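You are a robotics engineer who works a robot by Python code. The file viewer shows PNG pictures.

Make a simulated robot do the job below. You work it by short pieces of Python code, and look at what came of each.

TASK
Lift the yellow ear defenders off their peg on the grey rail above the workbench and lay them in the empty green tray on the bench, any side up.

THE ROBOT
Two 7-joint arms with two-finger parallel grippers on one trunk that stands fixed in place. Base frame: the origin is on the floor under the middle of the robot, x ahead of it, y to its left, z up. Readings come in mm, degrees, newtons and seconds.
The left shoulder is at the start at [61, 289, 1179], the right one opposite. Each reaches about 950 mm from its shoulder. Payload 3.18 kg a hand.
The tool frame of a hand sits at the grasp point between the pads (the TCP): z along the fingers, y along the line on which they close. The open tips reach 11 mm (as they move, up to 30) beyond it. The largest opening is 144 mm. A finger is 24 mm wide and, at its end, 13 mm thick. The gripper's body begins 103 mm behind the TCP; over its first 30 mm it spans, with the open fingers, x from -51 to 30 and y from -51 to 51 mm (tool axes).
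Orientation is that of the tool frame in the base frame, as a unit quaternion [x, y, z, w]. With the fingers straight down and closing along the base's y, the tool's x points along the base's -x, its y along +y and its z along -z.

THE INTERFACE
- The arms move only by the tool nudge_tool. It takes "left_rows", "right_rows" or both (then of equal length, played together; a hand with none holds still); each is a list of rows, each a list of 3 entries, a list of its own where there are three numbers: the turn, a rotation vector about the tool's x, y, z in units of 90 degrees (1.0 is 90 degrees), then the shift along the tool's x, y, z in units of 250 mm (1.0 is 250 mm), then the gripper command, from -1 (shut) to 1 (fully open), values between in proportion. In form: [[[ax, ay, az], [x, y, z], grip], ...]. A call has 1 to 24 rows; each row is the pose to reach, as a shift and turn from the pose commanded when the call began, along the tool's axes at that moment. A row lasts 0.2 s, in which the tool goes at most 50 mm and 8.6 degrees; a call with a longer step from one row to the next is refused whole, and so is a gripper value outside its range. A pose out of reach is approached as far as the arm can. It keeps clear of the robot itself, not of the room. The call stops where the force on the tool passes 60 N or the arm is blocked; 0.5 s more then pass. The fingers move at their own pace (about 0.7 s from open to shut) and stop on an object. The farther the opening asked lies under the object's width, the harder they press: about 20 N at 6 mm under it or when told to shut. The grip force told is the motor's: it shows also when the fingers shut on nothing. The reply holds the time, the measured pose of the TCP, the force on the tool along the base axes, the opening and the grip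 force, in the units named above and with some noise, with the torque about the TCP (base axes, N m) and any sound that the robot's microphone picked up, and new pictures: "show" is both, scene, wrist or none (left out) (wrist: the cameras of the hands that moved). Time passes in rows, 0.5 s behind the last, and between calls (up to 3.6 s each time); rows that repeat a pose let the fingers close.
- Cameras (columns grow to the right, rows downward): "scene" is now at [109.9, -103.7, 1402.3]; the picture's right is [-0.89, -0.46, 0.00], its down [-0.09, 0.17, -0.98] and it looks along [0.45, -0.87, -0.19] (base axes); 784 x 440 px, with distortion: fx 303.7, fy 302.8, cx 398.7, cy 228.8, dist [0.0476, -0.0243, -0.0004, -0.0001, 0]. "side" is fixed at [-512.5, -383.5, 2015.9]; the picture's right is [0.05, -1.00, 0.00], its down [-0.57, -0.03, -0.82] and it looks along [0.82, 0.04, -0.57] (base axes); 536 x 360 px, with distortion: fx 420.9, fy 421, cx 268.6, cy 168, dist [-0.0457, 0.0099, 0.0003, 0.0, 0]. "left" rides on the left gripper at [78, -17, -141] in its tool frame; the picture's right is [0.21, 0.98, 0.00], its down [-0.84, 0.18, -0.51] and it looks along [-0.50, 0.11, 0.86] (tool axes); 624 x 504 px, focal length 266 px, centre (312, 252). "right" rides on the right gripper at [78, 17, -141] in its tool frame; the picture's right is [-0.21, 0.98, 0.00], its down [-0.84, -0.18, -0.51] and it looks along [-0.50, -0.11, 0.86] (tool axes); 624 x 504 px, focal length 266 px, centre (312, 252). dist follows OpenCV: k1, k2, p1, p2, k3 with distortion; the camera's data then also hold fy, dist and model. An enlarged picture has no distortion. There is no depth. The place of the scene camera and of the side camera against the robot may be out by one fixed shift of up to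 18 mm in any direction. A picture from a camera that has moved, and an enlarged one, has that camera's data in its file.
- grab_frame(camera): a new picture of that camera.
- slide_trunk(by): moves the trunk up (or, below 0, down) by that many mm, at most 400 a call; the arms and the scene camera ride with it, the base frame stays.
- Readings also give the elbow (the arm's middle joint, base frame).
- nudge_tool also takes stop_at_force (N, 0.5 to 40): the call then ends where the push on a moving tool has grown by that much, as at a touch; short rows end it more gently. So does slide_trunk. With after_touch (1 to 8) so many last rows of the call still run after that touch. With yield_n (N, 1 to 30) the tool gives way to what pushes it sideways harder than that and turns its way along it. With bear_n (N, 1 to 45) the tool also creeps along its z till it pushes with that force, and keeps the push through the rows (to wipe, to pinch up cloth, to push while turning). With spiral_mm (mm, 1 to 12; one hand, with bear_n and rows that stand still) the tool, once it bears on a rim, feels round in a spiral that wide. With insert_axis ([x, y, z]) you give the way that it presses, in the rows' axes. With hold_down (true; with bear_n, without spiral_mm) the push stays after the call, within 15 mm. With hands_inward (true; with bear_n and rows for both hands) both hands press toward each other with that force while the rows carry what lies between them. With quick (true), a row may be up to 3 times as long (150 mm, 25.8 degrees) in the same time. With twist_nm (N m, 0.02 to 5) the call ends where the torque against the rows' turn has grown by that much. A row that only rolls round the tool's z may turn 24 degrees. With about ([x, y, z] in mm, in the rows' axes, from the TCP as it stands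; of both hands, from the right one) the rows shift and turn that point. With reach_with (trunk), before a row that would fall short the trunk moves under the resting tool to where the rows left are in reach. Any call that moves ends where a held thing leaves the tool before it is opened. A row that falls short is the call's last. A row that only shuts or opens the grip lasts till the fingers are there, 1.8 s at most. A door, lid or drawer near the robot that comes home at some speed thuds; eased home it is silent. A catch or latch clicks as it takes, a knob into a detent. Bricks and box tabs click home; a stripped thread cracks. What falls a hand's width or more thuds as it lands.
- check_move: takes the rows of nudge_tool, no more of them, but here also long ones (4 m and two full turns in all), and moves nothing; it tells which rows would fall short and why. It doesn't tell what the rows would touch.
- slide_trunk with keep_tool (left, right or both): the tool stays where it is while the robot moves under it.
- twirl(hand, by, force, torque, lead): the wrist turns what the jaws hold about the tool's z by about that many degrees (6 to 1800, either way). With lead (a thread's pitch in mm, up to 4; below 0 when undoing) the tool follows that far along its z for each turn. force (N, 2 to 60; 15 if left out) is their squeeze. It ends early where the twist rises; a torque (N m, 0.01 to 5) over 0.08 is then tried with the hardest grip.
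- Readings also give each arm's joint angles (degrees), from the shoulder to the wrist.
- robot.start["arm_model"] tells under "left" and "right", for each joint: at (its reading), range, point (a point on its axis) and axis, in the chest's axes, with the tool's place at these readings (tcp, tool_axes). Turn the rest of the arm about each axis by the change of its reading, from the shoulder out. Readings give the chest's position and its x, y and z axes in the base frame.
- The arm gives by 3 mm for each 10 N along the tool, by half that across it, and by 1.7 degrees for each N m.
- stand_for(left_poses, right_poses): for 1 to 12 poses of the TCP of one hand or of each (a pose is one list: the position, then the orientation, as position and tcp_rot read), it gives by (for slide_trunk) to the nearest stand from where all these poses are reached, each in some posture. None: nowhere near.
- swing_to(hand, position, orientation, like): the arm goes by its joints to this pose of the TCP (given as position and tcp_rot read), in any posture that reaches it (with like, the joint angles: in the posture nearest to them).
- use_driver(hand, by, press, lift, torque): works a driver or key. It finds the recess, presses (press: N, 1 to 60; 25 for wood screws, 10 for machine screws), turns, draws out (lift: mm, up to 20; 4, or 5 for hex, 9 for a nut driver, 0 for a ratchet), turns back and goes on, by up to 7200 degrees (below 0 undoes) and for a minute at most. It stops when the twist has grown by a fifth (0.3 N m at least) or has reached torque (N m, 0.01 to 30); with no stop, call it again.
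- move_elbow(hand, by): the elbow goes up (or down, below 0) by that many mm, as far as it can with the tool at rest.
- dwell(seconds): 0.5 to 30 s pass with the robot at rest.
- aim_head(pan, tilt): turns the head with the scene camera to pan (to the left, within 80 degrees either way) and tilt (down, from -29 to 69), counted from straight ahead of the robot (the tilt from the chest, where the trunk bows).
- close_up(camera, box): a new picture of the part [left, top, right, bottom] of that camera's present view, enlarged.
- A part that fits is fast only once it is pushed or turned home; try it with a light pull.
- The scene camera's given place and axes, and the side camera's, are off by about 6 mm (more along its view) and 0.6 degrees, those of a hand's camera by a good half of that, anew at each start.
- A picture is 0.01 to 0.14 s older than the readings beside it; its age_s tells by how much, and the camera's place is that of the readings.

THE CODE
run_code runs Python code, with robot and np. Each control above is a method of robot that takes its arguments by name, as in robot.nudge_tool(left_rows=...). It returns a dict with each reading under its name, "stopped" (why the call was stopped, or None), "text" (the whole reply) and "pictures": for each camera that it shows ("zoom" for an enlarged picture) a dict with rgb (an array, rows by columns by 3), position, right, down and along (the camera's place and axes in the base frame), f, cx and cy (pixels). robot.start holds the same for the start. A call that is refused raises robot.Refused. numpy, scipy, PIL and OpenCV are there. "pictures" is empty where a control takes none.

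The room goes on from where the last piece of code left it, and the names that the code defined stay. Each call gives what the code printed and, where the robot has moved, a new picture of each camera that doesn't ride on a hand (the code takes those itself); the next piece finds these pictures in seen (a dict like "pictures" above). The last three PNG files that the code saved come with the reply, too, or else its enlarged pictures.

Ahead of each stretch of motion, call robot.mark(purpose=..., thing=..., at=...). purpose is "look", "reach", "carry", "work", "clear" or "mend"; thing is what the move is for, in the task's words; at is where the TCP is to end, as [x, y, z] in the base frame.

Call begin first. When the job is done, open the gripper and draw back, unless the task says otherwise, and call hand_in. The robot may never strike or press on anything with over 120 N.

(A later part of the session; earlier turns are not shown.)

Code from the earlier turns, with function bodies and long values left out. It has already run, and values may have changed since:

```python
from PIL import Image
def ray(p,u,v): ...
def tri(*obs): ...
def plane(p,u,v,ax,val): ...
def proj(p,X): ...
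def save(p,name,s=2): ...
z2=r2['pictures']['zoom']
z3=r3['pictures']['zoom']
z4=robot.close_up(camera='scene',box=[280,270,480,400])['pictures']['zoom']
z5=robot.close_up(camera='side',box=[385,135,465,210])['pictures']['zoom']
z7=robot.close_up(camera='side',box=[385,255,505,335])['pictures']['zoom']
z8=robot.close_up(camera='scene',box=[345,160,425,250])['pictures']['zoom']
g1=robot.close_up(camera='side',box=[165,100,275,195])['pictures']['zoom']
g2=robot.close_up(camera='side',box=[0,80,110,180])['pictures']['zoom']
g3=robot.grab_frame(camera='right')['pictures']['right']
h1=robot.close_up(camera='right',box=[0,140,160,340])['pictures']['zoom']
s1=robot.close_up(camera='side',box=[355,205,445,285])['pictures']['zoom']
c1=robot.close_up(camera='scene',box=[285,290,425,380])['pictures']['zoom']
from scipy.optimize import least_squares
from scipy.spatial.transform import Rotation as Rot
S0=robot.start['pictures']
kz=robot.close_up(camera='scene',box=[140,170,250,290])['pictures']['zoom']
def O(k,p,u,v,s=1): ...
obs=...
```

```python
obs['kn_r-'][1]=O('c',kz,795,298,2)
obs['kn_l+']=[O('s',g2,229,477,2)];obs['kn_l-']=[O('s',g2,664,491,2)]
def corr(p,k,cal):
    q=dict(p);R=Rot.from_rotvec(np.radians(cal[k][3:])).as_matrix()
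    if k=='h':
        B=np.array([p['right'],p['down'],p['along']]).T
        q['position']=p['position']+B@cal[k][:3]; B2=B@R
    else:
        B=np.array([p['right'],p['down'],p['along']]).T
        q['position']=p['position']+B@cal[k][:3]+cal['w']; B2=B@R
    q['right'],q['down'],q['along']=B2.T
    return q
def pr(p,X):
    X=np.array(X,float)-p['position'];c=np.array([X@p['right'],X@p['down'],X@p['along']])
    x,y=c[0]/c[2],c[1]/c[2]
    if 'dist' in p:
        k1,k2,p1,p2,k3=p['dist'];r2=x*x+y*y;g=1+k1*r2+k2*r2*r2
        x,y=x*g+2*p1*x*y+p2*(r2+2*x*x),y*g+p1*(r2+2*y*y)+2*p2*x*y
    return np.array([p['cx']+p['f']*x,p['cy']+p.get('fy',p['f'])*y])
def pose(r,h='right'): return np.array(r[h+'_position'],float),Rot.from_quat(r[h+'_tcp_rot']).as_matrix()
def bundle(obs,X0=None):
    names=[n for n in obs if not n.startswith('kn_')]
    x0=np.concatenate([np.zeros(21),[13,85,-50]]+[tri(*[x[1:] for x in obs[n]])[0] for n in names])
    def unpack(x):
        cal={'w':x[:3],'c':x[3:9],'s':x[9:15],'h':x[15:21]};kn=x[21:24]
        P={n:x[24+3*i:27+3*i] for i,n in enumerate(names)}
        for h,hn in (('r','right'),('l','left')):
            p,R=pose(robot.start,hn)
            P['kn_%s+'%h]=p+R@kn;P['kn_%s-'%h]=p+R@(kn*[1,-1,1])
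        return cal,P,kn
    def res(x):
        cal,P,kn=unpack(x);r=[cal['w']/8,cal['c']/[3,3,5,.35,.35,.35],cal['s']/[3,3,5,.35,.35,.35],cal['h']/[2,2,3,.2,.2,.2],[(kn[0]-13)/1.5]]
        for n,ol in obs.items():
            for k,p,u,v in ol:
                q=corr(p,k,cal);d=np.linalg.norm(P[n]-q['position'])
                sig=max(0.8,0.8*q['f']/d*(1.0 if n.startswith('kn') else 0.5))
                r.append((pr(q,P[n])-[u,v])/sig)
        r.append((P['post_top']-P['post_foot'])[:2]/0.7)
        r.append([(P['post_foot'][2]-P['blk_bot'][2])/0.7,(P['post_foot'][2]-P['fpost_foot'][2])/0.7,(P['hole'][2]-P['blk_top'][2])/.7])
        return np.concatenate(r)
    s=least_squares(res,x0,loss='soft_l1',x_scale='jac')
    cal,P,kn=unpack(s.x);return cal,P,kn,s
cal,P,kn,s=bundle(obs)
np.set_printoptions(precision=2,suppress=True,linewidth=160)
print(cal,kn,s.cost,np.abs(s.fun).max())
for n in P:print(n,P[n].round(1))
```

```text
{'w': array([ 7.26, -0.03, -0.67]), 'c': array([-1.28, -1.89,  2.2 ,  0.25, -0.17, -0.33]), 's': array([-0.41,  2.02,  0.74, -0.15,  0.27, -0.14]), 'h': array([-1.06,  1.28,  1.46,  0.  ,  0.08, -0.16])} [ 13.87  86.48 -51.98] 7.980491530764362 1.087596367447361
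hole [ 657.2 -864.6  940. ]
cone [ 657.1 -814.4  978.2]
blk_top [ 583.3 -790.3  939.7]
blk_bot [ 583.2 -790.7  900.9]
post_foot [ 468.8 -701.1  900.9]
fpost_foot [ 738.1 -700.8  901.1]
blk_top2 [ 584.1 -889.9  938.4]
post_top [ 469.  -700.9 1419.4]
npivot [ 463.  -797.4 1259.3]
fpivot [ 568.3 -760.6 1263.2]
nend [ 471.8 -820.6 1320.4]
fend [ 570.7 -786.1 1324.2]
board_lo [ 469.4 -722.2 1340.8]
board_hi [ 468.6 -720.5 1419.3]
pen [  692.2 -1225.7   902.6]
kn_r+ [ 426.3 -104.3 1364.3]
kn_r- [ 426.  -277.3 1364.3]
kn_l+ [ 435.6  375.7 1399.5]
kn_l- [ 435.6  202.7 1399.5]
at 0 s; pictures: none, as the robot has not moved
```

```python
def C(k,p,u,v,s=1):
    o=O(k,p,u,v,s);return (corr(p,k,cal),o[2],o[3])
print('nend2',tri(C('s',z5,750,392,2),C('c',z8,992,433,2)))
print('fend2',tri(C('s',z5,551,205,2),C('c',z8,611,430,2)))
e1=P['fpivot']-P['npivot'];print(np.linalg.norm(e1),np.degrees(np.arctan2(e1[1],e1[0])));e1/=np.linalg.norm(e1)
e3=np.array([0,0,1.]);e3-=e1*(e1@e3);e3/=np.linalg.norm(e3);e2=np.cross(e1,e3)
print(e1,e2,e3)
def plane2(c,p0,n):
    o,d=ray(*c);return o+d*((p0-o)@n)/(d@n)
M0=(P['fpivot']+P['npivot'])/2
E=np.array([e1,e2,e3])
for n in ('npivot','fpivot','nend','fend'):print(n,E@(P[n]-M0))
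print('npivot2',E@(plane2(C('s',z5,740,553,2),P['npivot'],e1)-M0))
for nm,o in (('nend2',(C('s',z5,750,392,2),C('c',z8,992,433,2))),('fend2',(C('s',z5,551,205,2),C('c',z8,611,430,2)))):print(nm,E@(tri(*o)[0]-M0))
# tray rim corners
for uv in [(116,128),(628,96),(818,412),(258,460)]:
    print('tray',plane(*C('s',z7,*uv,2),2,936))
print('rim',tri(C('h',h1,195,398,2),C('s',s1,523,583,2),C('c',c1,1220,548,2)))
print('rim2',tri(C('s',z7,618,103,2),C('c',c1,1415,236,2)))
# peg
for x in (505,515,520,525,535):
    print(x,plane(*C('s',z5,400,141,2),0,x),plane(*C('s',z5,600,137,2),0,x),plane(*C('s',z5,645,112,2),0,x))
print('peg2',plane(*C('s',z2,217,91),0,700),plane(*C('s',z2,262,91),0,700),plane(*C('s',z2,272,84),0,700))
```

```text
nend2 (array([ 480.7, -846.5, 1315.5]), [0.9, 0.9])
fend2 (array([ 584.7, -814.8, 1313.5]), [0.6, 0.6])
111.61017231839938 19.232058562336096
[0.94 0.33 0.04] [ 0.33 -0.94  0.  ] [-0.03 -0.01  1.  ]
npivot [-55.81  -0.    -0.  ]
fpivot [55.81 -0.   -0.  ]
nend [-52.94  24.78  61.09]
fend [51.86 24.81 61.18]
npivot2 [-55.81  66.53  -6.82]
nend2 [-53.3   52.2   56.18]
fend2 [55.2  56.52 50.34]
tray [ 468.3 -772.6  936. ]
tray [ 495.6 -975.4  936. ]
tray [ 349.2 -996.1  936. ]
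tray [ 317.9 -791.8  936. ]
rim (array([ 461.6, -773.3,  939.9]), [1.7, 1.1, 0.7])
rim2 (array([ 488.8, -968.6,  939. ]), [0.1, 0.1])
505 [ 505.  -734.4 1386. ] [ 505.  -791.9 1389.5] [ 505.  -802.8 1398.5]
515 [ 515.  -737.9 1379.8] [ 515.  -795.9 1383.3] [ 515.  -807.  1392.4]
520 [ 520.  -739.6 1376.7] [ 520.  -797.9 1380.2] [ 520.  -809.1 1389.4]
525 [ 525.  -741.4 1373.6] [ 525.  -800.  1377.1] [ 525.  -811.1 1386.4]
535 [ 535.  -744.8 1367.4] [ 535. -804. 1371.] [ 535.  -815.3 1380.3]
peg2 [ 700.  -753.8 1365.4] [ 700.  -805.7 1367.1] [ 700.  -815.3 1376.7]
at 0 s; pictures: none, as the robot has not moved
```

```python
from PIL import ImageDraw
# body frame: X = width (e1), Y = toward the robot (-e2), Z = up
feat=[ # (sx,sy,kind, cam, pic,u,v,s)
(-1,1,'p','c',z8,966,665,2),(-1,1,'p','s',z5,558,573,2),(1,1,'p','c',z8,553,638,2),(1,1,'p','s',z5,362,357,2),(-1,-1,'p','s',z5,740,553,2),
(-1,1,'e','c',z8,977,423,2),(-1,1,'e','s',z5,675,396,2),(1,1,'e','c',z8,594,401,2),(1,1,'e','s',z5,479,200,2),(-1,-1,'e','s',z5,750,392,2)]
edge_near=[('s',z5,u,v,2) for u,v in [(695,310),(699,250),(693,200),(678,150),(657,112),(625,86),(590,73),(555,77),(520,99),(495,130),(481,165)]]
edge_near+=[('c',z8,u,v,2) for u,v in [(810,152),(845,158),(882,178),(920,210),(952,250),(974,300),(982,350)]]
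edge_far=[('s',z5,u,v,2) for u,v in [(787,325),(799,260),(794,200),(777,150),(748,101),(715,71)]]
th=np.radians(np.linspace(-25,205,460))
def model(x):
    p=x[:3];R=Rot.from_euler('zxy',x[3:6],degrees=True).as_matrix() if False else Rot.from_euler('ZXY',x[3:6],degrees=True).as_matrix()
    return p,R
def curve(x,y):
    A,B,hc=x[11:14];return np.stack([A*np.cos(th),np.full_like(th,y),hc+B*np.sin(th)],1)
def prn(p,X):
    X=np.atleast_2d(X)-p['position'];c=np.stack([X@p['right'],X@p['down'],X@p['along']],1)
    return np.stack([p['cx']+p['f']*c[:,0]/c[:,2],p['cy']+p['f']*c[:,1]/c[:,2]],1)
def dcurve(uv,pts):
    a=pts[:-1];b=pts[1:];d=b-a;t=np.clip(((uv-a)*d).sum(1)/(d*d).sum(1),0,1);return np.linalg.norm(a+d*t[:,None]-uv,axis=1).min()
def res(x):
    p,R=model(x);r=[]
    for sx,sy,kind,k,pic,u,v,s in feat:
        X=[sx*x[6],sy*x[7],0] if kind=='p' else [sx*x[8],sy*x[9],x[10]]
        q,u,v=C(k,pic,u,v,s);Xw=p+R@X;r+=list((pr(q,Xw)-[u,v])*np.linalg.norm(Xw-q['position'])/q['f'])
    for L,y in ((edge_near,x[14]),(edge_far,-x[14])):
        cw=p+curve(x,y)@R.T
        for k,pic,u,v,s in L:
            q,u,v=C(k,pic,u,v,s);r.append(dcurve(np.array([u,v]),prn(q,cw))*np.linalg.norm(p-q['position'])/q['f'])
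    return np.array(r)
x0=np.array([527,-810,1258,19,5,0,56,33,53,14,60,56,55,75,16.])
s=least_squares(res,x0);xd=s.x;print(xd,np.abs(s.fun).max())
pd,Rd=model(xd)
def overlay(k,pic,curves,name,s=2):
    q=corr(pic,k,cal);im=Image.fromarray(pic['rgb']).resize((pic['rgb'].shape[1]*s,pic['rgb'].shape[0]*s),Image.LANCZOS);d=ImageDraw.Draw(im)
    for c,col in curves:
        uv=np.array([pr(q,X) for X in c]);uv=(uv+0.5)*s-0.5;d.line([tuple(a) for a in uv],fill=col,width=1)
    im.save(name)
def ell(xc,ry,rz,zc=0):
    t=np.linspace(0,2*np.pi,60);return np.stack([np.full_like(t,xc),ry*np.cos(t),zc+rz*np.sin(t)],1)
cs=[(pd+curve(xd,xd[14])@Rd.T,'red'),(pd+curve(xd,-xd[14])@Rd.T,'cyan')]
for xc in (-28,28):cs.append((pd+ell(xc,40,49)@Rd.T,'lime'))
for xc in (-12,12):cs.append((pd+ell(xc,38,47)@Rd.T,'magenta'))
for xc in (-64,64):cs.append((pd+ell(xc,20,25)@Rd.T,'blue'))
overlay('s',z5,cs,'a.png');overlay('c',z8,cs,'b.png')
print('band top',pd+Rd@[0,0,xd[13]+xd[12]])
```

```text
[ 526.52 -810.3  1258.05   18.64    5.52   -1.61   56.2    33.14   52.98   13.3    62.61   54.19   59.23   74.76   17.22] 1.5609519742812954
band top [ 527.07 -823.7  1391.37]
at 0 s; pictures: a.png, b.png
```

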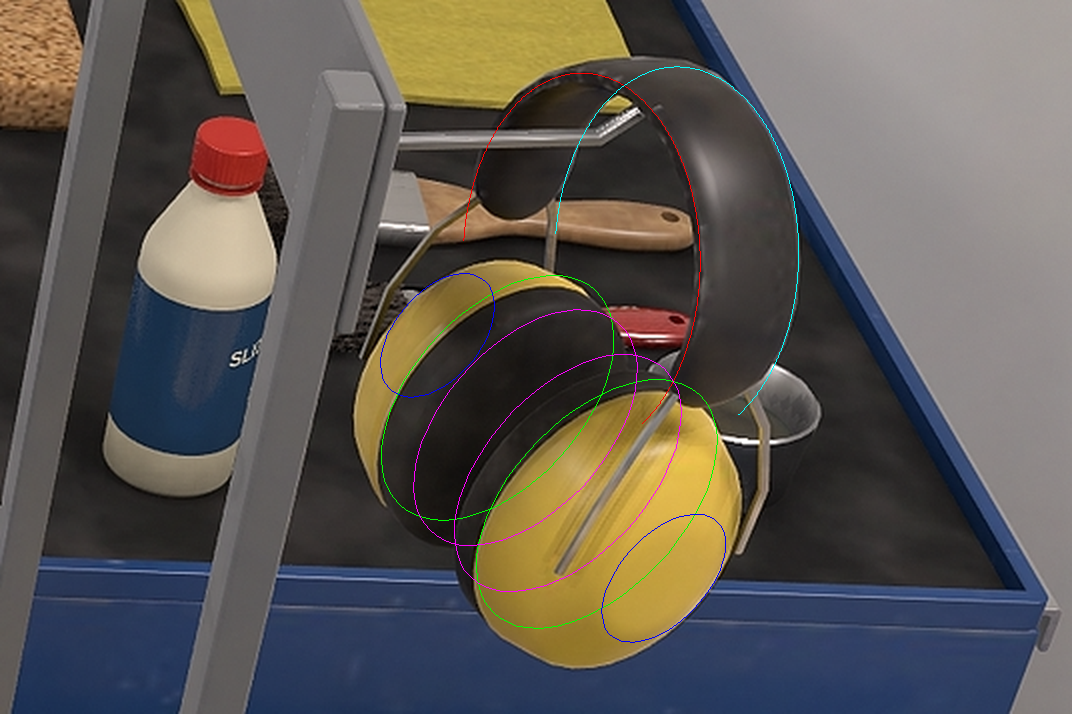

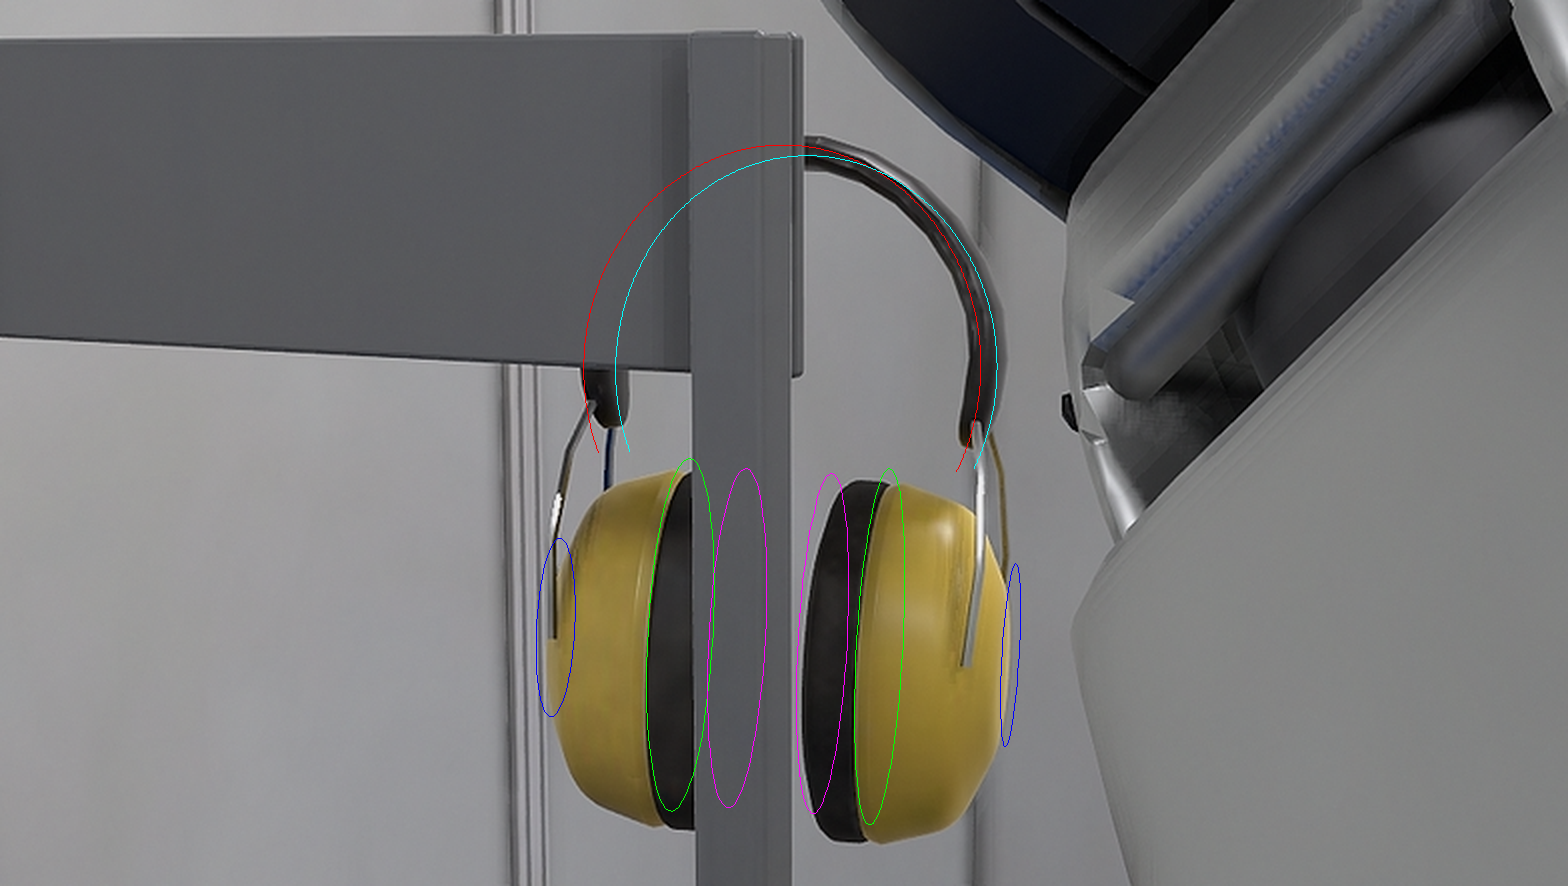

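```python
def rrect(x,inset=0,z=None):
    cx,cy,yaw,a,b,rad,zz=x[:7];a-=inset;b-=inset;rad=max(rad-inset,1);pts=[]
    for (sx,sy,t0) in ((1,1,0),(-1,1,90),(-1,-1,180),(1,-1,270)):
        for t in np.radians(np.linspace(t0,t0+90,8)):pts.append([sx*(a-rad)+rad*np.cos(t),sy*(b-rad)+rad*np.sin(t)])
    pts.append(pts[0]);pts=np.array(pts);c,s_=np.cos(np.radians(yaw)),np.sin(np.radians(yaw))
    return np.stack([cx+c*pts[:,0]-s_*pts[:,1],cy+s_*pts[:,0]+c*pts[:,1],np.full(len(pts),zz if z is None else z)],1)
# rim centre-line points
tp=[('s',z7,u,v,2) for u,v in [(200,128),(400,113),(560,102),(670,167),(740,285),(790,368),(700,418),(500,436),(330,451),(230,402),(180,287),(135,185)]]
tp+=[('c',c1,u,v,2) for u,v in [(1500,244),(1370,296),(1280,444),(1330,586),(1500,618)]]
tp+=[('h',h1,u,v,2) for u,v in [(20,194),(150,335),(120,428),(20,470)]]
def rest(x):
    cw=rrect([*x[:5],10,x[5]]);r=[]
    for k,pic,u,v,s in tp:
        q,u,v=C(k,pic,u,v,s);r.append(dcurve(np.array([u,v]),prn(q,cw))*np.linalg.norm(cw[0]-q['position'])/q['f'])
    return np.array(r)
s=least_squares(rest,[405,-880,8,73,100,939]);xt=[*s.x[:5],10,s.x[5]];print(np.array(xt),s.fun.round(1))
cs=[(rrect(xt,-1.5),'red'),(rrect(xt,1.5),'yellow'),(rrect(xt,-1.5,901),'cyan'),(rrect(xt,1.5,904),'magenta')]
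overlay('s',z7,cs,'a.png');overlay('c',z4,cs,'b.png');overlay('h',h1,cs,'c.png')
```

```text
[ 404.2  -881.22    8.36   72.83  103.04   10.    939.35] [0.5 0.7 0.4 0.5 0.1 0.2 0.7 0.1 0.7 0.4 0.3 0.6 0.5 0.3 0.1 1.7 1.1 0.6 1.8 0.3 0.7]
at 0 s; pictures: a.png, b.png, c.png
```

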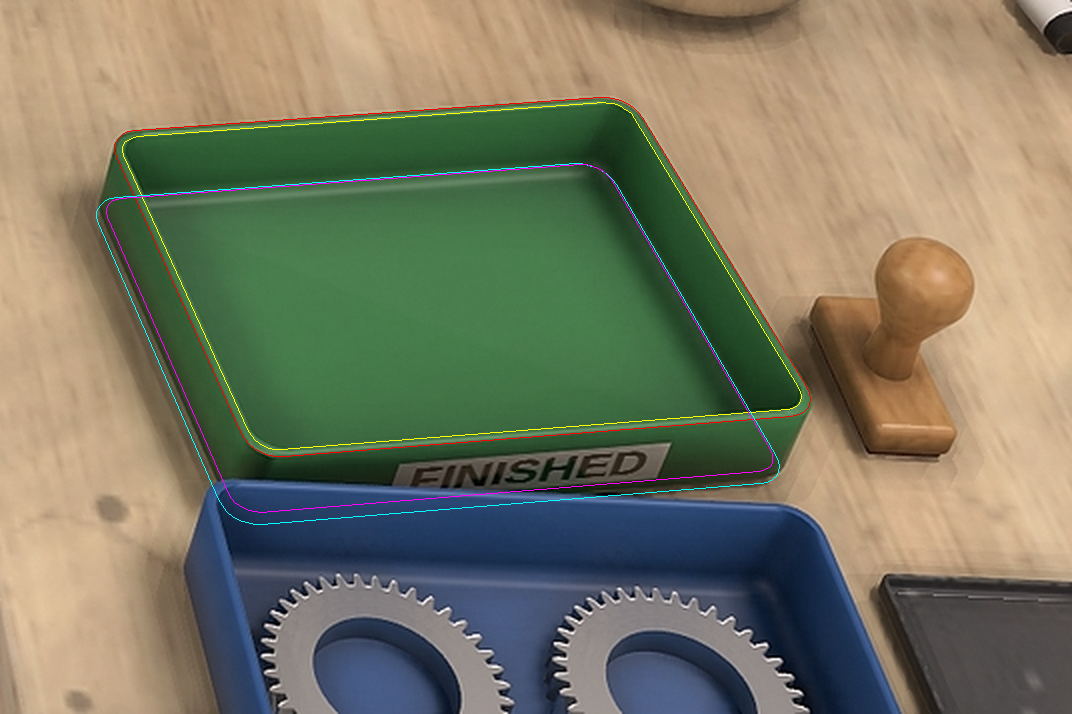

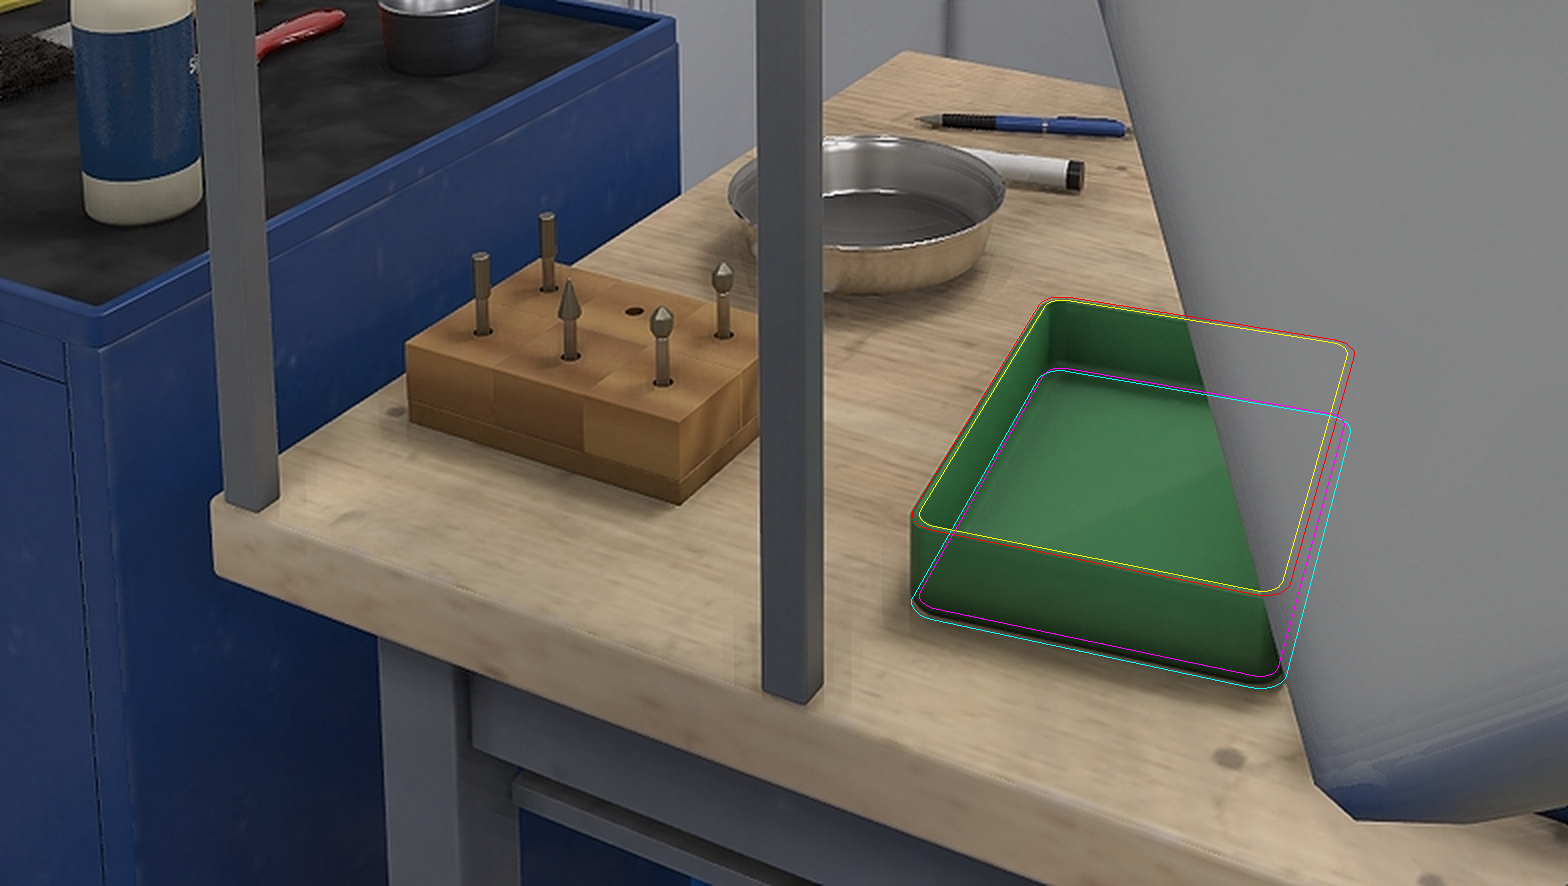

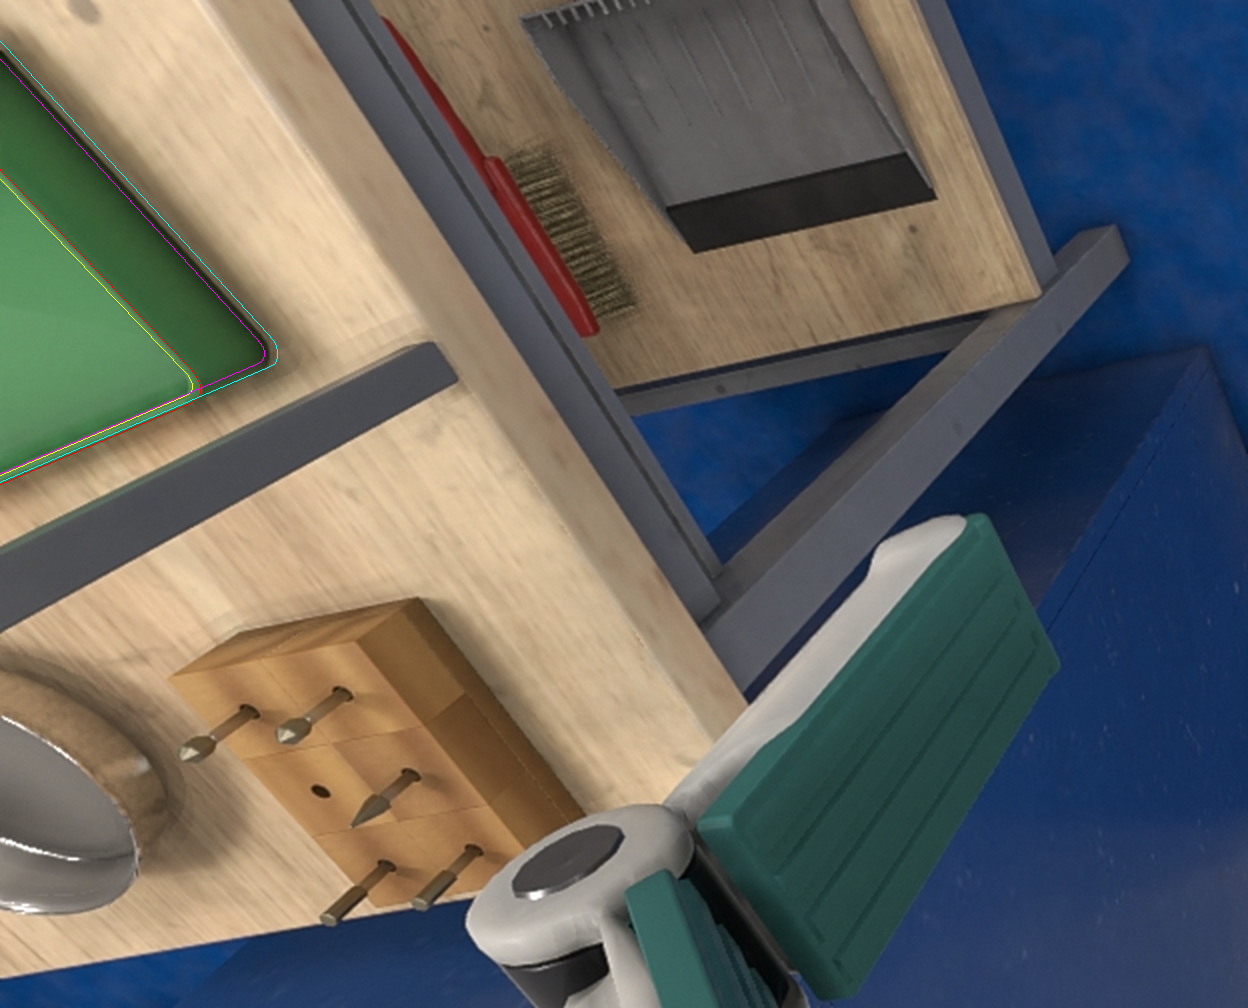

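```python
AM=robot.start['arm_model']['right']
def fk(q,chest=None,full=False):
    cp=np.array(robot.start['chest position']) if chest is None else chest[0]
    cR=np.array(robot.start['chest axes']).T if chest is None else chest[1]
    T=np.eye(4);pts=[]
    for i in range(7):
        a=np.array(AM['axis'][i]);a/=np.linalg.norm(a);p=np.array(AM['point'][i])
        pts.append((T@[*p,1])[:3])
        R=Rot.from_rotvec(a*np.radians(q[i]-AM['at'][i])).as_matrix();Ti=np.eye(4);Ti[:3,:3]=R;Ti[:3,3]=p-R@p;T=T@Ti
    p=cp+cR@(T@[*AM['tcp'],1])[:3];R=cR@T[:3,:3]@np.array(AM['tool_axes']).T
    if full:return p,R,cp+np.array(pts)@cR.T
    return p,R
q0=np.array(AM['at']);print(fk(q0,full=True))
lo,hi=np.array(AM['range']).T
def ik(p,R,qi,w=0.02):
    def r(q):
        pp,RR=fk(q);return np.concatenate([pp-p,Rot.from_matrix(R.T@RR).as_rotvec()*300,w*(q-qi)])
    s=least_squares(r,np.clip(qi,lo+1e-3,hi-1e-3),bounds=(lo,hi));return s.x,np.linalg.norm(s.fun[:6])
def grasp_body(phi,b,camup,dz=12):
    A,B,hc=xd[11:14];f=np.radians(phi);bb=np.radians(b)
    G=np.array([-A*np.cos(f),0,hc+B*np.sin(f)]);t=np.array([A*np.sin(f),0,B*np.cos(f)]);t/=np.linalg.norm(t)
    Y=np.array([0,1.,0]);z=-np.cos(bb)*Y+np.sin(bb)*t;x=(np.cos(bb)*t+np.sin(bb)*Y)*(1 if camup else -1);y=np.cross(z,x)
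    return G-dz*z,np.array([x,y,z]).T
def boxpts(x0,x1,y0,y1,z0,z1,st=5):
    g=np.meshgrid(*[np.linspace(a,b,max(2,int(abs(b-a)/st)+1)) for a,b in ((x0,x1),(y0,y1),(z0,z1))]);return np.stack([a.ravel() for a in g],1)
def gripper(op):
    h=op/2;tip=30 if op<70 else 11+19*(144-op)/74
    parts={'body':boxpts(-51,30,-51,51,-168,-103),'cam':boxpts(60,105,0,36,-175,-135),'wrist':boxpts(-40,40,-45,45,-290,-168,8)}
    f=[]
    for sg in (1,-1):
        f.append(boxpts(-12,12,sg*h,sg*(h+14),tip-55,tip,3));f.append(boxpts(-14,14,sg*(h+5),sg*(h+24),tip-72,tip-54,3))
        for u in np.linspace(0,1,8):f.append(boxpts(-12,12,sg*((h+14)*(1-u)+35*u-10),sg*((h+14)*(1-u)+35*u+10),(tip-63)*(1-u)-103*u,(tip-63)*(1-u)-103*u+1))
    parts['fing']=np.concatenate(f);return parts
def dbox(X,b):
    l=np.array(b[::2]);h=np.array(b[1::2]);d=np.maximum(np.maximum(l-X,X-h),0);return np.linalg.norm(d,axis=1).min()
room={'post':(469,487,-717,-700,901,1420),'board':(469,760,-724,-714,1340,1420),'peg':(514,530,-822,-720,1375,1392)}
def clear(p,R,op,room=room):
    return {n+'-'+m:round(dbox(p+X@R.T,b)) for n,X in gripper(op).items() for m,b in room.items() if dbox(p+X@R.T,b)<45}
for phi in (30,40,50):
  for b in (30,40,50):
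    for cu in (0,1):
        g,Rg=grasp_body(phi,b,cu);p=pd+Rd@g;R=Rd@Rg
        print(phi,b,cu,p.round(0),R[:,2],clear(p,R,36))
```

```text
(array([ 440.8 , -188.4 , 1312.16]), array([[-1.,  0.,  0.],
       [ 0.,  1.,  0.],
       [-0.,  0., -1.]]), array([[  60.97, -214.1 , 1179.58],
       [  60.97, -287.1 , 1179.58],
       [ 114.77, -342.4 , 1256.85],
       [ 255.52, -445.3 , 1445.24],
       [ 324.88, -374.7 , 1497.79],
       [ 440.64, -188.9 , 1563.09],
       [ 440.65, -188.8 , 1508.12]]))
30 30 0 [ 476. -826. 1356.] [ 0.5  -0.79  0.36] {'body-post': 0, 'body-board': 6, 'wrist-post': 44, 'fing-post': 8, 'fing-board': 26, 'fing-peg': 14}
30 30 1 [ 476. -826. 1356.] [ 0.5  -0.79  0.36] {'body-post': 0, 'body-board': 14, 'wrist-post': 44, 'fing-post': 8, 'fing-board': 26, 'fing-peg': 14}
30 40 0 [ 476. -827. 1355.] [ 0.53 -0.68  0.5 ] {'body-post': 0, 'body-board': 18, 'wrist-post': 44, 'fing-post': 19, 'fing-board': 44, 'fing-peg': 12}
30 40 1 [ 476. -827. 1355.] [ 0.53 -0.68  0.5 ] {'body-post': 3, 'body-board': 33, 'wrist-post': 44, 'fing-post': 19, 'fing-board': 44, 'fing-peg': 12}
30 50 0 [ 476. -829. 1353.] [ 0.55 -0.56  0.62] {'body-post': 5, 'body-board': 38, 'fing-post': 32, 'fing-peg': 9}
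30 50 1 [ 476. -829. 1353.] [ 0.55 -0.56  0.62] {'body-post': 14, 'fing-post': 32, 'fing-peg': 9}
40 30 0 [ 481. -826. 1365.] [ 0.57 -0.76  0.32] {'body-post': 0, 'body-board': 3, 'fing-post': 13, 'fing-board': 23, 'fing-peg': 9}
40 30 1 [ 481. -826. 1365.] [ 0.57 -0.76  0.32] {'body-post': 0, 'body-board': 11, 'cam-post': 43, 'fing-post': 13, 'fing-board': 23, 'fing-peg': 9}
40 40 0 [ 480. -827. 1364.] [ 0.62 -0.65  0.44] {'body-post': 2, 'body-board': 15, 'fing-post': 26, 'fing-board': 41, 'fing-peg': 7}
40 40 1 [ 480. -827. 1364.] [ 0.62 -0.65  0.44] {'body-post': 9, 'body-board': 29, 'fing-post': 26, 'fing-board': 41, 'fing-peg': 7}
40 50 0 [ 480. -829. 1362.] [ 0.65 -0.52  0.56] {'body-post': 11, 'body-board': 34, 'fing-post': 40, 'fing-peg': 5}
40 50 1 [ 480. -829. 1362.] [ 0.65 -0.52  0.56] {'body-post': 23, 'fing-post': 40, 'fing-peg': 5}
50 30 0 [ 486. -825. 1373.] [ 0.63 -0.73  0.26] {'body-post': 0, 'body-board': 3, 'fing-post': 17, 'fing-board': 20, 'fing-peg': 3}
50 30 1 [ 486. -825. 1373.] [ 0.63 -0.73  0.26] {'body-post': 1, 'body-board': 8, 'cam-post': 39, 'fing-post': 17, 'fing-board': 20, 'fing-peg': 3}
50 40 0 [ 486. -826. 1372.] [ 0.69 -0.62  0.37] {'body-post': 5, 'body-board': 12, 'fing-post': 33, 'fing-board': 38, 'fing-peg': 2}
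50 40 1 [ 486. -826. 1372.] [ 0.69 -0.62  0.37] {'body-post': 15, 'body-board': 26, 'fing-post': 33, 'fing-board': 38, 'fing-peg': 2}
50 50 0 [ 485. -828. 1371.] [ 0.74 -0.48  0.47] {'body-post': 18, 'body-board': 31, 'fing-peg': 1}
50 50 1 [ 485. -828. 1371.] [ 0.74 -0.48  0.47] {'body-post': 31, 'fing-peg': 1}
at 0 s; pictures: none, as the robot has not moved
```

```python
room={'post':(468,487,-718,-700,901,1420),'board':(468,760,-724,-714,1340,1420),'peg':(523,531,-818,-720,1371,1390)}
def def_pts():
    pts=[];t=np.linspace(0,2*np.pi,48)
    for sx in (-1,1):
        for xc,k in ((13,.9),(18,.98),(28,1),(36,.97),(45,.92),(53,.82),(58,.68),(62,.45),(63,.2)):
            pts.append(np.stack([np.full_like(t,sx*xc),40*k*np.cos(t),-4.5+50*k*np.sin(t)],1))
        for sy in (-1,1):
            for a,b in (((56,33,0),(57,28,36)),((57,28,36),(53,13,62))):pts.append(np.linspace(a,b,10)*[sx,sy,1])
    return np.concatenate(pts)
cupP=def_pts()
tb=np.radians(np.linspace(-15,195,70))
bandP=np.concatenate([np.stack([(xd[11]+dr)*np.cos(tb),np.full_like(tb,y),xd[13]+(xd[12]+dr)*np.sin(tb)],1) for dr,y in ((0,17.5),(0,-17.5),(3,12),(3,-12),(-3,12),(-3,-12),(4,0),(-4,0))])
from scipy.spatial import cKDTree
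cupT=cKDTree(cupP)
trayP=np.concatenate([np.concatenate([np.linspace(a,b,25) for a,b in zip(rrect(xt,i,z)[:-1],rrect(xt,i,z)[1:])]) for i in (-1.5,1.5) for z in np.linspace(904,939.4,10)])
trayT=cKDTree(trayP)
def lying(tilt=8,dx=0,dy=0,dyaw=0):
    R=Rot.from_euler('ZX',[xt[2]+dyaw,90+tilt],degrees=True).as_matrix()
    Rt=Rot.from_euler('Z',xt[2],degrees=True).as_matrix()
    X=np.concatenate([cupP,bandP])@R.T;L=X@Rt
    c=(L.max(0)+L.min(0))/2
    p=np.array([xt[0],xt[1],0])+Rt@[dx-c[0],dy-c[1],0];p[2]=904-X[:,2].min();return p,R
pl,Rl=lying();print(pl,(bandP@Rl.T+pl)[:,2].min())
for phi in (35,42,50):
  for b in (35,42,50):
    for cu in (0,1):
        g,Rg=grasp_body(phi,b,cu)
        out=[]
        for D in (0,10):
            Rz=Rot.from_euler('z',D,degrees=True).as_matrix();G=pd+Rd@(g+12*Rg[:,2]);R=Rz@Rd@Rg;p=G-12*R[:,2]
            c=clear(p,R,36);out.append((min([v for k,v in c.items() if 'peg' not in k]+[45]),c.get('fing-peg')))
        gp=gripper(36);cc={n:round(cupT.query(g+X@Rg.T)[0].min()) for n,X in gp.items() if n!='wrist'}
        gp=gripper(24);p=pl+Rl@g;R=Rl@Rg
        tt={n:(round(trayT.query(p+X@R.T)[0].min()),round((p+X@R.T)[:,2].min())) for n,X in gp.items() if n!='wrist'}
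        print(phi,b,cu,out,cc,tt)
```

```text
[ 398.16 -840.11  943.58] 907.6027953541272
35 35 0 [(0, 11), (18, 8)] {'body': 41, 'cam': 63, 'fing': 15} {'body': (77, 1011), 'cam': (78, 1008), 'fing': (1, 905)}
35 35 1 [(0, 11), (21, 8)] {'body': 32, 'cam': 134, 'fing': 15} {'body': (68, 1002), 'cam': (145, 1083), 'fing': (1, 905)}
35 42 0 [(2, 9), (23, 6)] {'body': 30, 'cam': 55, 'fing': 11} {'body': (67, 1001), 'cam': (62, 988), 'fing': (1, 905)}
35 42 1 [(9, 9), (27, 6)] {'body': 22, 'cam': 126, 'fing': 11} {'body': (56, 989), 'cam': (143, 1080), 'fing': (1, 905)}
35 50 0 [(8, 7), (29, 4)] {'body': 20, 'cam': 48, 'fing': 6} {'body': (54, 988), 'cam': (46, 963), 'fing': (1, 905)}
35 50 1 [(19, 7), (35, 4)] {'body': 13, 'cam': 116, 'fing': 6} {'body': (41, 973), 'cam': (137, 1074), 'fing': (1, 905)}
42 35 0 [(0, 7), (19, 5)] {'body': 44, 'cam': 68, 'fing': 18} {'body': (76, 1009), 'cam': (84, 1006), 'fing': (1, 904)}
42 35 1 [(4, 7), (24, 5)] {'body': 35, 'cam': 137, 'fing': 18} {'body': (68, 999), 'cam': (143, 1082), 'fing': (1, 904)}
42 42 0 [(5, 6), (26, 3)] {'body': 34, 'cam': 62, 'fing': 13} {'body': (67, 999), 'cam': (70, 985), 'fing': (1, 904)}
42 42 1 [(13, 6), (32, 3)] {'body': 27, 'cam': 128, 'fing': 13} {'body': (56, 986), 'cam': (141, 1078), 'fing': (1, 904)}
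42 50 0 [(13, 5), (33, 1)] {'body': 22, 'cam': 56, 'fing': 7} {'body': (54, 985), 'cam': (58, 961), 'fing': (1, 904)}
42 50 1 [(24, 5), (42, 1)] {'body': 21, 'cam': 118, 'fing': 7} {'body': (40, 971), 'cam': (136, 1072), 'fing': (1, 904)}
50 35 0 [(0, 3), (20, 1)] {'body': 48, 'cam': 75, 'fing': 22} {'body': (76, 1006), 'cam': (91, 1002), 'fing': (1, 903)}
50 35 1 [(8, 3), (28, 1)] {'body': 41, 'cam': 141, 'fing': 22} {'body': (67, 996), 'cam': (141, 1080), 'fing': (1, 903)}
50 42 0 [(8, 2), (29, 0)] {'body': 38, 'cam': 70, 'fing': 16} {'body': (66, 996), 'cam': (80, 982), 'fing': (0, 903)}
50 42 1 [(18, 2), (38, 0)] {'body': 35, 'cam': 132, 'fing': 16} {'body': (55, 983), 'cam': (139, 1076), 'fing': (0, 903)}
50 50 0 [(18, 1), (38, 0)] {'body': 30, 'cam': 67, 'fing': 10} {'body': (53, 982), 'cam': (69, 958), 'fing': (0, 903)}
50 50 1 [(31, 1), (45, 0)] {'body': 30, 'cam': 122, 'fing': 10} {'body': (42, 968), 'cam': (134, 1069), 'fing': (0, 903)}
at 0 s; pictures: none, as the robot has not moved
```

```python
rng=np.random.default_rng(0)
for cu in (0,1):
    g,Rg=grasp_body(42,45,cu)
    for nm,(pb,Rb) in (('peg',(pd,Rd)),('tray',(pl,Rl))):
        p=pb+Rb@g;R=Rb@Rg;print(cu,nm,p,R[:,2],R[:,0],'turn from start',np.degrees(Rot.from_matrix(pose(robot.start)[1].T@R).magnitude()))
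        sols=[]
        for i in range(25):
            qi=q0 if i==0 else rng.uniform(lo,hi)
            q,e=ik(p,R,qi)
            if e<1:sols.append(q)
        for q in sorted(sols,key=lambda q:fk(q,full=True)[2][3][2]):print('   ',q.round(0),fk(q,full=True)[2][3].round(0))
```

```text
0 peg [ 480.97 -827.55 1364.89] [ 0.65 -0.58  0.49] [-0.2  -0.75 -0.62] turn from start 119.20692741877836
    [ 31.  40.  45. 105.  32. -39. -41.] [ 203. -540.  958.]
    [  40.   34.   48.  105. -164.   45.  101.] [ 251. -509.  960.]
    [ 40.  34.  48. 105.  39. -45. -56.] [ 252. -508.  961.]
    [ 16.  51.  44. 105.  17. -35. -13.] [ 132. -584.  978.]
    [  62.   19.   59.  105. -164.   61.   64.] [ 355. -432. 1019.]
    [  62.   19.   59.  105. -164.   61.   64.] [ 357. -431. 1020.]
    [ 74.  13.  67. 105.  50. -70. -95.] [ 395. -397. 1080.]
    [ 129.  107. -106.  105.  -15.  -43.   60.] [   3. -644. 1126.]
    [ -55.   73.   77.  105.  142.   44. -140.] [   0. -644. 1132.]
    [109. 106. -92. 105. -17. -47.  70.] [  -8. -645. 1159.]
    [ 75. 108. -67. 105. -18. -53.  86.] [ -17. -642. 1218.]
    [120.   8. 100. 105. 164.  94. -12.] [ 380. -365. 1339.]
    [ 153.   20.  122.  105.   22.  -96. -172.] [ 239. -437. 1461.]
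    [170.  31. 130. 105.  10. -91. 166.] [ 148. -495. 1467.]
    [162.  25. 126. 105. 139.  94. -60.] [ 193. -465. 1470.]
    [165.  28. 128. 105.  13. -93. 172.] [ 173. -479. 1470.]
0 tray [ 368.68 -953.58  936.97] [ 0.51 -0.37 -0.78] [-0.54  0.57 -0.62] turn from start 58.27640223464529
    [  21.   48.   63.   72.   59. -109.   15.] [ 143. -578.  975.]
    [ 35.  44.  68.  72. 152. 113. 112.] [ 199. -561.  981.]
    [  52.   40.   76.   72.   27. -113.   -8.] [ 261. -544. 1015.]
    [-11.  60.  57.  72.  79. -89.  24.] [  39. -614. 1019.]
    [ 169.  120. -123.   72.   79.  -89.   24.] [  39. -614. 1019.]
    [ -25.   64.   58.   72. -140.   80.  160.] [  11. -626. 1053.]
    [ 130.  111. -116.   72.   93.  -66.   26.] [ -12. -638. 1107.]
    [ 98.  39. 100.  72.  98.  84.  79.] [ 325. -540. 1195.]
    [100.  39. 102.  72.  97.  82.  79.] [ 323. -541. 1204.]
    [ 67. 107. -84.  72. 114. -41.  19.] [  -5. -645. 1216.]
    [111.  41. 107.  72.  90.  72.  78.] [ 305. -550. 1248.]
    [ 34. 109. -68.  72. -62.  29. 172.] [  23. -640. 1265.]
    [ 34. 109. -68.  72. -62.  29. 172.] [  23. -640. 1266.]
    [ 16. 112. -61.  72. 154. -23.  -9.] [  49. -634. 1293.]
    [  -3.  117.  -57.   72. -164.  -21.  -41.] [  92. -623. 1320.]
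    [  -3.  117.  -57.   72. -164.  -21.  -41.] [  92. -623. 1320.]
    [  -3.  117.  -57.   72. -164.  -21.  -41.] [  92. -623. 1320.]
    [  -8.  119.  -57.   72. -152.  -22.  -49.] [ 105. -619. 1325.]
    [170.  61. 123.  72.  22.  22. 116.] [ 112. -617. 1327.]
    [ 159.   57.  123.   72. -121.  -28.  -67.] [ 148. -606. 1334.]
1 peg [ 480.97 -827.55 1364.89] [ 0.65 -0.58  0.49] [0.2  0.75 0.62] turn from start 178.485390346865
    [ 32.  40.  46. 105.  33. -40. 137.] [ 208. -537.  958.]
    [  40.   34.   48.  105. -164.   44.  -79.] [ 250. -510.  960.]
    [ 13.  53.  44. 105.  14. -34. 172.] [ 120. -590.  984.]
    [ 57.  22.  56. 105.  47. -57. 102.] [ 336. -447. 1001.]
    [ 58.  21.  57. 105.  48. -58. 100.] [ 342. -443. 1006.]
    [ 59.  21.  58. 105.  48. -59.  99.] [ 346. -440. 1010.]
    [ -0.  60.  46. 105. 164.  34.  -3.] [  74. -615. 1018.]
    [ -0.  60.  46. 105. 164.  34.  -3.] [  74. -615. 1018.]
    [ 63.  18.  60. 105.  49. -62.  95.] [ 360. -428. 1025.]
    [ 68.  16.  63. 105.  50. -65.  90.] [ 378. -413. 1049.]
    [-22.  68.  55. 105. 151.  38.  21.] [  31. -634. 1071.]
    [ 156.  111. -123.  105.  -10.  -38. -137.] [  27. -636. 1076.]
    [ 121.  107. -100.  105.  -16.  -45. -115.] [  -2. -645. 1140.]
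    [ -66.   74.   85.  105.  -17.  -46. -112.] [  -6. -645. 1151.]
    [ 87. 107. -76. 105. 136.  51.  54.] [ -15. -644. 1196.]
    [  87.  107.  -75.  105.  -18.  -51. -100.] [ -15. -644. 1196.]
    [112.   7.  94. 105.  44. -91.  52.] [ 400. -359. 1296.]
    [127.   9. 104. 105.  38. -96.  39.] [ 361. -373. 1370.]
    [149.  17. 119. 105.  25. -97.  14.] [ 264. -422. 1451.]
    [153.  20. 122. 105. 144.  97. 130.] [ 241. -436. 1460.]
    [ -7. 147. -49. 105. 135.  90. 109.] [ 134. -505. 1464.]
    [ -7. 147. -49. 105.   8. -90. -18.] [ 134. -505. 1464.]
1 tray [ 368.68 -953.58  936.97] [ 0.51 -0.37 -0.78] [ 0.54 -0.57  0.62] turn from start 138.55957434153555
    [  -1.   56.   58.   72. -164.   96.  -35.] [  65. -605.  999.]
    [  52.   40.   76.   72.   27. -113.  172.] [ 261. -544. 1014.]
    [  52.   40.   76.   72.   27. -113.  172.] [ 261. -544. 1014.]
    [ -11.   60.   57.   72. -153.   89.  -28.] [  38. -615. 1020.]
    [ -15.   61.   57.   72.   80.  -86. -155.] [  30. -618. 1028.]
    [ 80.  37.  91.  72. -10. -99. 144.] [ 324. -533. 1118.]
    [ 101.  107. -102.   72.  102.  -54. -156.] [ -16. -644. 1161.]
    [  89.  107.  -96.   72. -100.   49.   -3.] [ -14. -645. 1181.]
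    [ 84. 107. -93.  72. -97.  47.  -3.] [ -12. -645. 1189.]
    [  98.   39.  101.   72.   98.   84. -101.] [ 325. -540. 1195.]
    [  76.  107.  -89.   72.  110.  -44. -159.] [  -9. -645. 1202.]
    [ 51. 108. -76.  72. -77.  35.  -3.] [   6. -643. 1240.]
    [113.  42. 108.  72. -53. -69. 116.] [ 301. -552. 1256.]
    [ 33. 109. -67.  72. -61.  29.  -8.] [  24. -640. 1267.]
    [-61. 137. -69.  72. -61. -63. 113.] [ 285. -559. 1276.]
    [ 17. 112. -62.  72. 153. -23. 172.] [  48. -635. 1292.]
    [ 11. 114. -60.  72. 164. -22. 163.] [  60. -631. 1302.]
    [  5. 115. -59.  72. -14.  21. -36.] [  72. -628. 1310.]
    [135.  49. 117.  72. -82. -47. 107.] [ 233. -578. 1317.]
    [-11. 120. -57.  72.  25.  23. -66.] [ 115. -616. 1328.]
    [ -28.  125.  -58.   72. -108.  -33.  109.] [ 171. -599. 1334.]
at 0 s; pictures: none, as the robot has not moved
```

```python
from scipy.spatial.transform import Slerp
cmd=pose(robot.start)
def grip(op): return float(np.clip(op/72-1,-1,1))
def rows_for(poses,ref=None):
    p0,R0=cmd if ref is None else ref
    return [[(Rot.from_matrix(R0.T@R).as_rotvec()/(np.pi/2)).tolist(),(R0.T@(p-p0)/250).tolist(),float(g)] for p,R,g in poses]
def interp(a,b,n,g=0):
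    sl=Slerp([0,1],Rot.from_matrix([a[1],b[1]]));return [(a[0]+(b[0]-a[0])*u,sl(u).as_matrix(),g) for u in np.linspace(0,1,n+1)[1:]]
def simpath(poses,q):
    out=[]
    for p,R,g in poses:
        q,e=ik(p,R,q,w=0.05);out.append((q,e))
    return out
for cu in (0,1):
    g,Rg=grasp_body(42,45,cu,dz=18);Rz=Rot.from_euler('z',5,degrees=True).as_matrix()
    R=Rz@Rd@Rg;p=pd+Rd@g;pre=(p-120*R[:,2],R)
    off=(p+[-10,-60,20],R);pl,Rl=lying(5);fin=(pl+Rl@g,Rl@Rg);ab=(fin[0]+[0,0,100],fin[1])
    path=interp(cmd,pre,10)+interp(pre,(p,R),2)+interp((p,R),off,1)+interp(off,ab,8)+interp(ab,fin,2)
    print(cu,robot.check_move(right_rows=rows_for(path))['text'])
    for (q,e) in simpath(path,q0):print(q.round(0),round(e,1),fk(q,full=True)[2][3].round(0))
```

```text
0 right hand would fall short: row 3, 4, 5, 6, 7, 8, 9, 10, 11, 12, 13, 14, 15, 16, 17, 18, 19, 20, 21, 22, 23 (row 3: joint 1, 7 at its end (1 is at the shoulder); short by 31.0 mm and 6.0 degrees; another posture of the arm reaches the last pose; with reach_with the robot looks for a place from which the rows are in reach)
[ 163.   34. -119.   98.  -90.  125. -172.] 3.8 [ 186. -467. 1472.]
[ 170.   39. -124.  108.  -99.  122. -172.] 2.9 [ 145. -496. 1467.]
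[ 170.   48. -120.  119. -117.  128. -172.] 12.2 [ 135. -539. 1433.]
[ 170.   56. -120.  129. -134.  132. -172.] 31.4 [ 127. -572. 1398.]
[ 170.   62. -125.  138. -153.  135. -172.] 57.0 [ 122. -596. 1365.]
[ 170.   65. -130.  138. -164.  131. -172.] 92.4 [ 120. -608. 1344.]
[ 170.   68. -134.  131. -164.  120. -172.] 152.5 [ 117. -616. 1328.]
[ 170.   85. -131.  122. -164.   93. -172.] 209.7 [  93. -648. 1227.]
[ 109.  129.  -78.  133. -164.   41. -172.] 59.6 [-140. -588. 1129.]
[ 127.  131.  -94.  119. -164.   14. -172.] 74.5 [-118. -581. 1057.]
[ 127.  121.  -94.  109. -164.   14. -172.] 72.9 [ -73. -615. 1088.]
[ 128.  112.  -95.   99. -164.   14. -172.] 68.5 [ -23. -637. 1118.]
[ 132.  108.  -97.   88. -164.    8. -172.] 44.9 [  -1. -643. 1125.]
[ 127.  111.  -94.   95. -164.   22. -172.] 34.7 [ -22. -638. 1121.]
[ 125.  113.  -94.   99. -164.   35. -172.] 21.5 [ -33. -634. 1117.]
[ 125.  114.  -95.  102. -164.   46. -172.] 5.9 [ -38. -632. 1113.]
[ 120.  114.  -92.  101. -158.   53. -172.] 0.0 [ -46. -632. 1124.]
[ 109.  114.  -86.   98. -148.   56. -172.] 0.0 [ -55. -632. 1149.]
[  95.  114.  -79.   93. -134.   56. -172.] 0.1 [ -58. -633. 1181.]
[  69.  115.  -69.   86. -112.   49. -172.] 0.3 [ -49. -630. 1240.]
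[  46.  116.  -62.   81.  -90.   42. -172.] 17.3 [ -21. -626. 1288.]
[  50.  113.  -70.   80.  -90.   38. -172.] 10.8 [ -17. -633. 1266.]
[  56.  110.  -78.   78.  -90.   33. -172.] 6.0 [ -10. -640. 1241.]
1 right hand would fall short: row 10, 11, 12, 13, 14 (row 10: joint 1, 5 at its end (1 is at the shoulder); short by 9.0 mm and 3.0 degrees; another posture of the arm reaches the last pose; with reach_with the robot looks for a place from which the rows are in reach)
[ 148.   48.  -98.  100.  -94.  124. -156.] 0.0 [ 218. -538. 1394.]
[ 148.   65.  -94.  110.  -94.  115. -145.] 0.0 [ 168. -603. 1328.]
[ 148.   81.  -91.  117.  -95.  105. -137.] 0.0 [ 112. -641. 1253.]
[ 150.   96.  -91.  123.  -95.   94. -130.] 0.0 [  59. -652. 1175.]
[ 153.  109.  -93.  126.  -97.   83. -124.] 0.0 [  17. -641. 1101.]
[ 157.  121.  -97.  128. -100.   72. -118.] 0.0 [  -6. -615. 1034.]
[ 162.  131. -101.  129. -105.   61. -109.] 0.0 [  -8. -584.  978.]
[ 170.  138. -107.  129. -116.   52.  -96.] 0.0 [  13. -552.  933.]
[ 170.  141. -112.  128. -134.   37.  -71.] 0.1 [  13. -538.  919.]
[ 170.  140. -116.  125. -164.   31.  -34.] 9.4 [  16. -542.  922.]
[ 170.  130. -119.  114. -164.   28.  -28.] 20.0 [  28. -584.  969.]
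[ 170.  119. -122.  103. -164.   24.  -21.] 28.6 [  42. -617. 1024.]
[ 170.  114. -122.   93. -164.   18.  -16.] 10.3 [  50. -630. 1055.]
[ 170.  117. -120.   98. -164.   32.  -19.] 8.2 [  44. -623. 1036.]
[ 170.  120. -118.  100. -164.   46.  -22.] 8.0 [  41. -617. 1025.]
[ 146.  116. -107.  102. -164.   52.   -6.] 4.7 [ -10. -628. 1069.]
[ 144.  116. -105.  101. -161.   61.   -6.] 0.0 [ -15. -628. 1073.]
[ 142.  115. -103.   98. -156.   69.   -9.] 0.0 [ -17. -629. 1079.]
[ 140.  114. -103.   93. -151.   76.  -11.] 0.0 [ -15. -632. 1086.]
[ 139.  112. -103.   86. -145.   82.  -15.] 0.0 [  -9. -636. 1096.]
[ 139.  109. -104.   76. -139.   87.  -18.] 0.0 [   3. -641. 1108.]
[ 141.  113. -111.   77. -138.   80.  -16.] 0.0 [  -6. -634. 1088.]
[ 144.  115. -118.   76. -136.   74.  -14.] 0.0 [ -10. -628. 1068.]
at 0 s; pictures: scene, side
```

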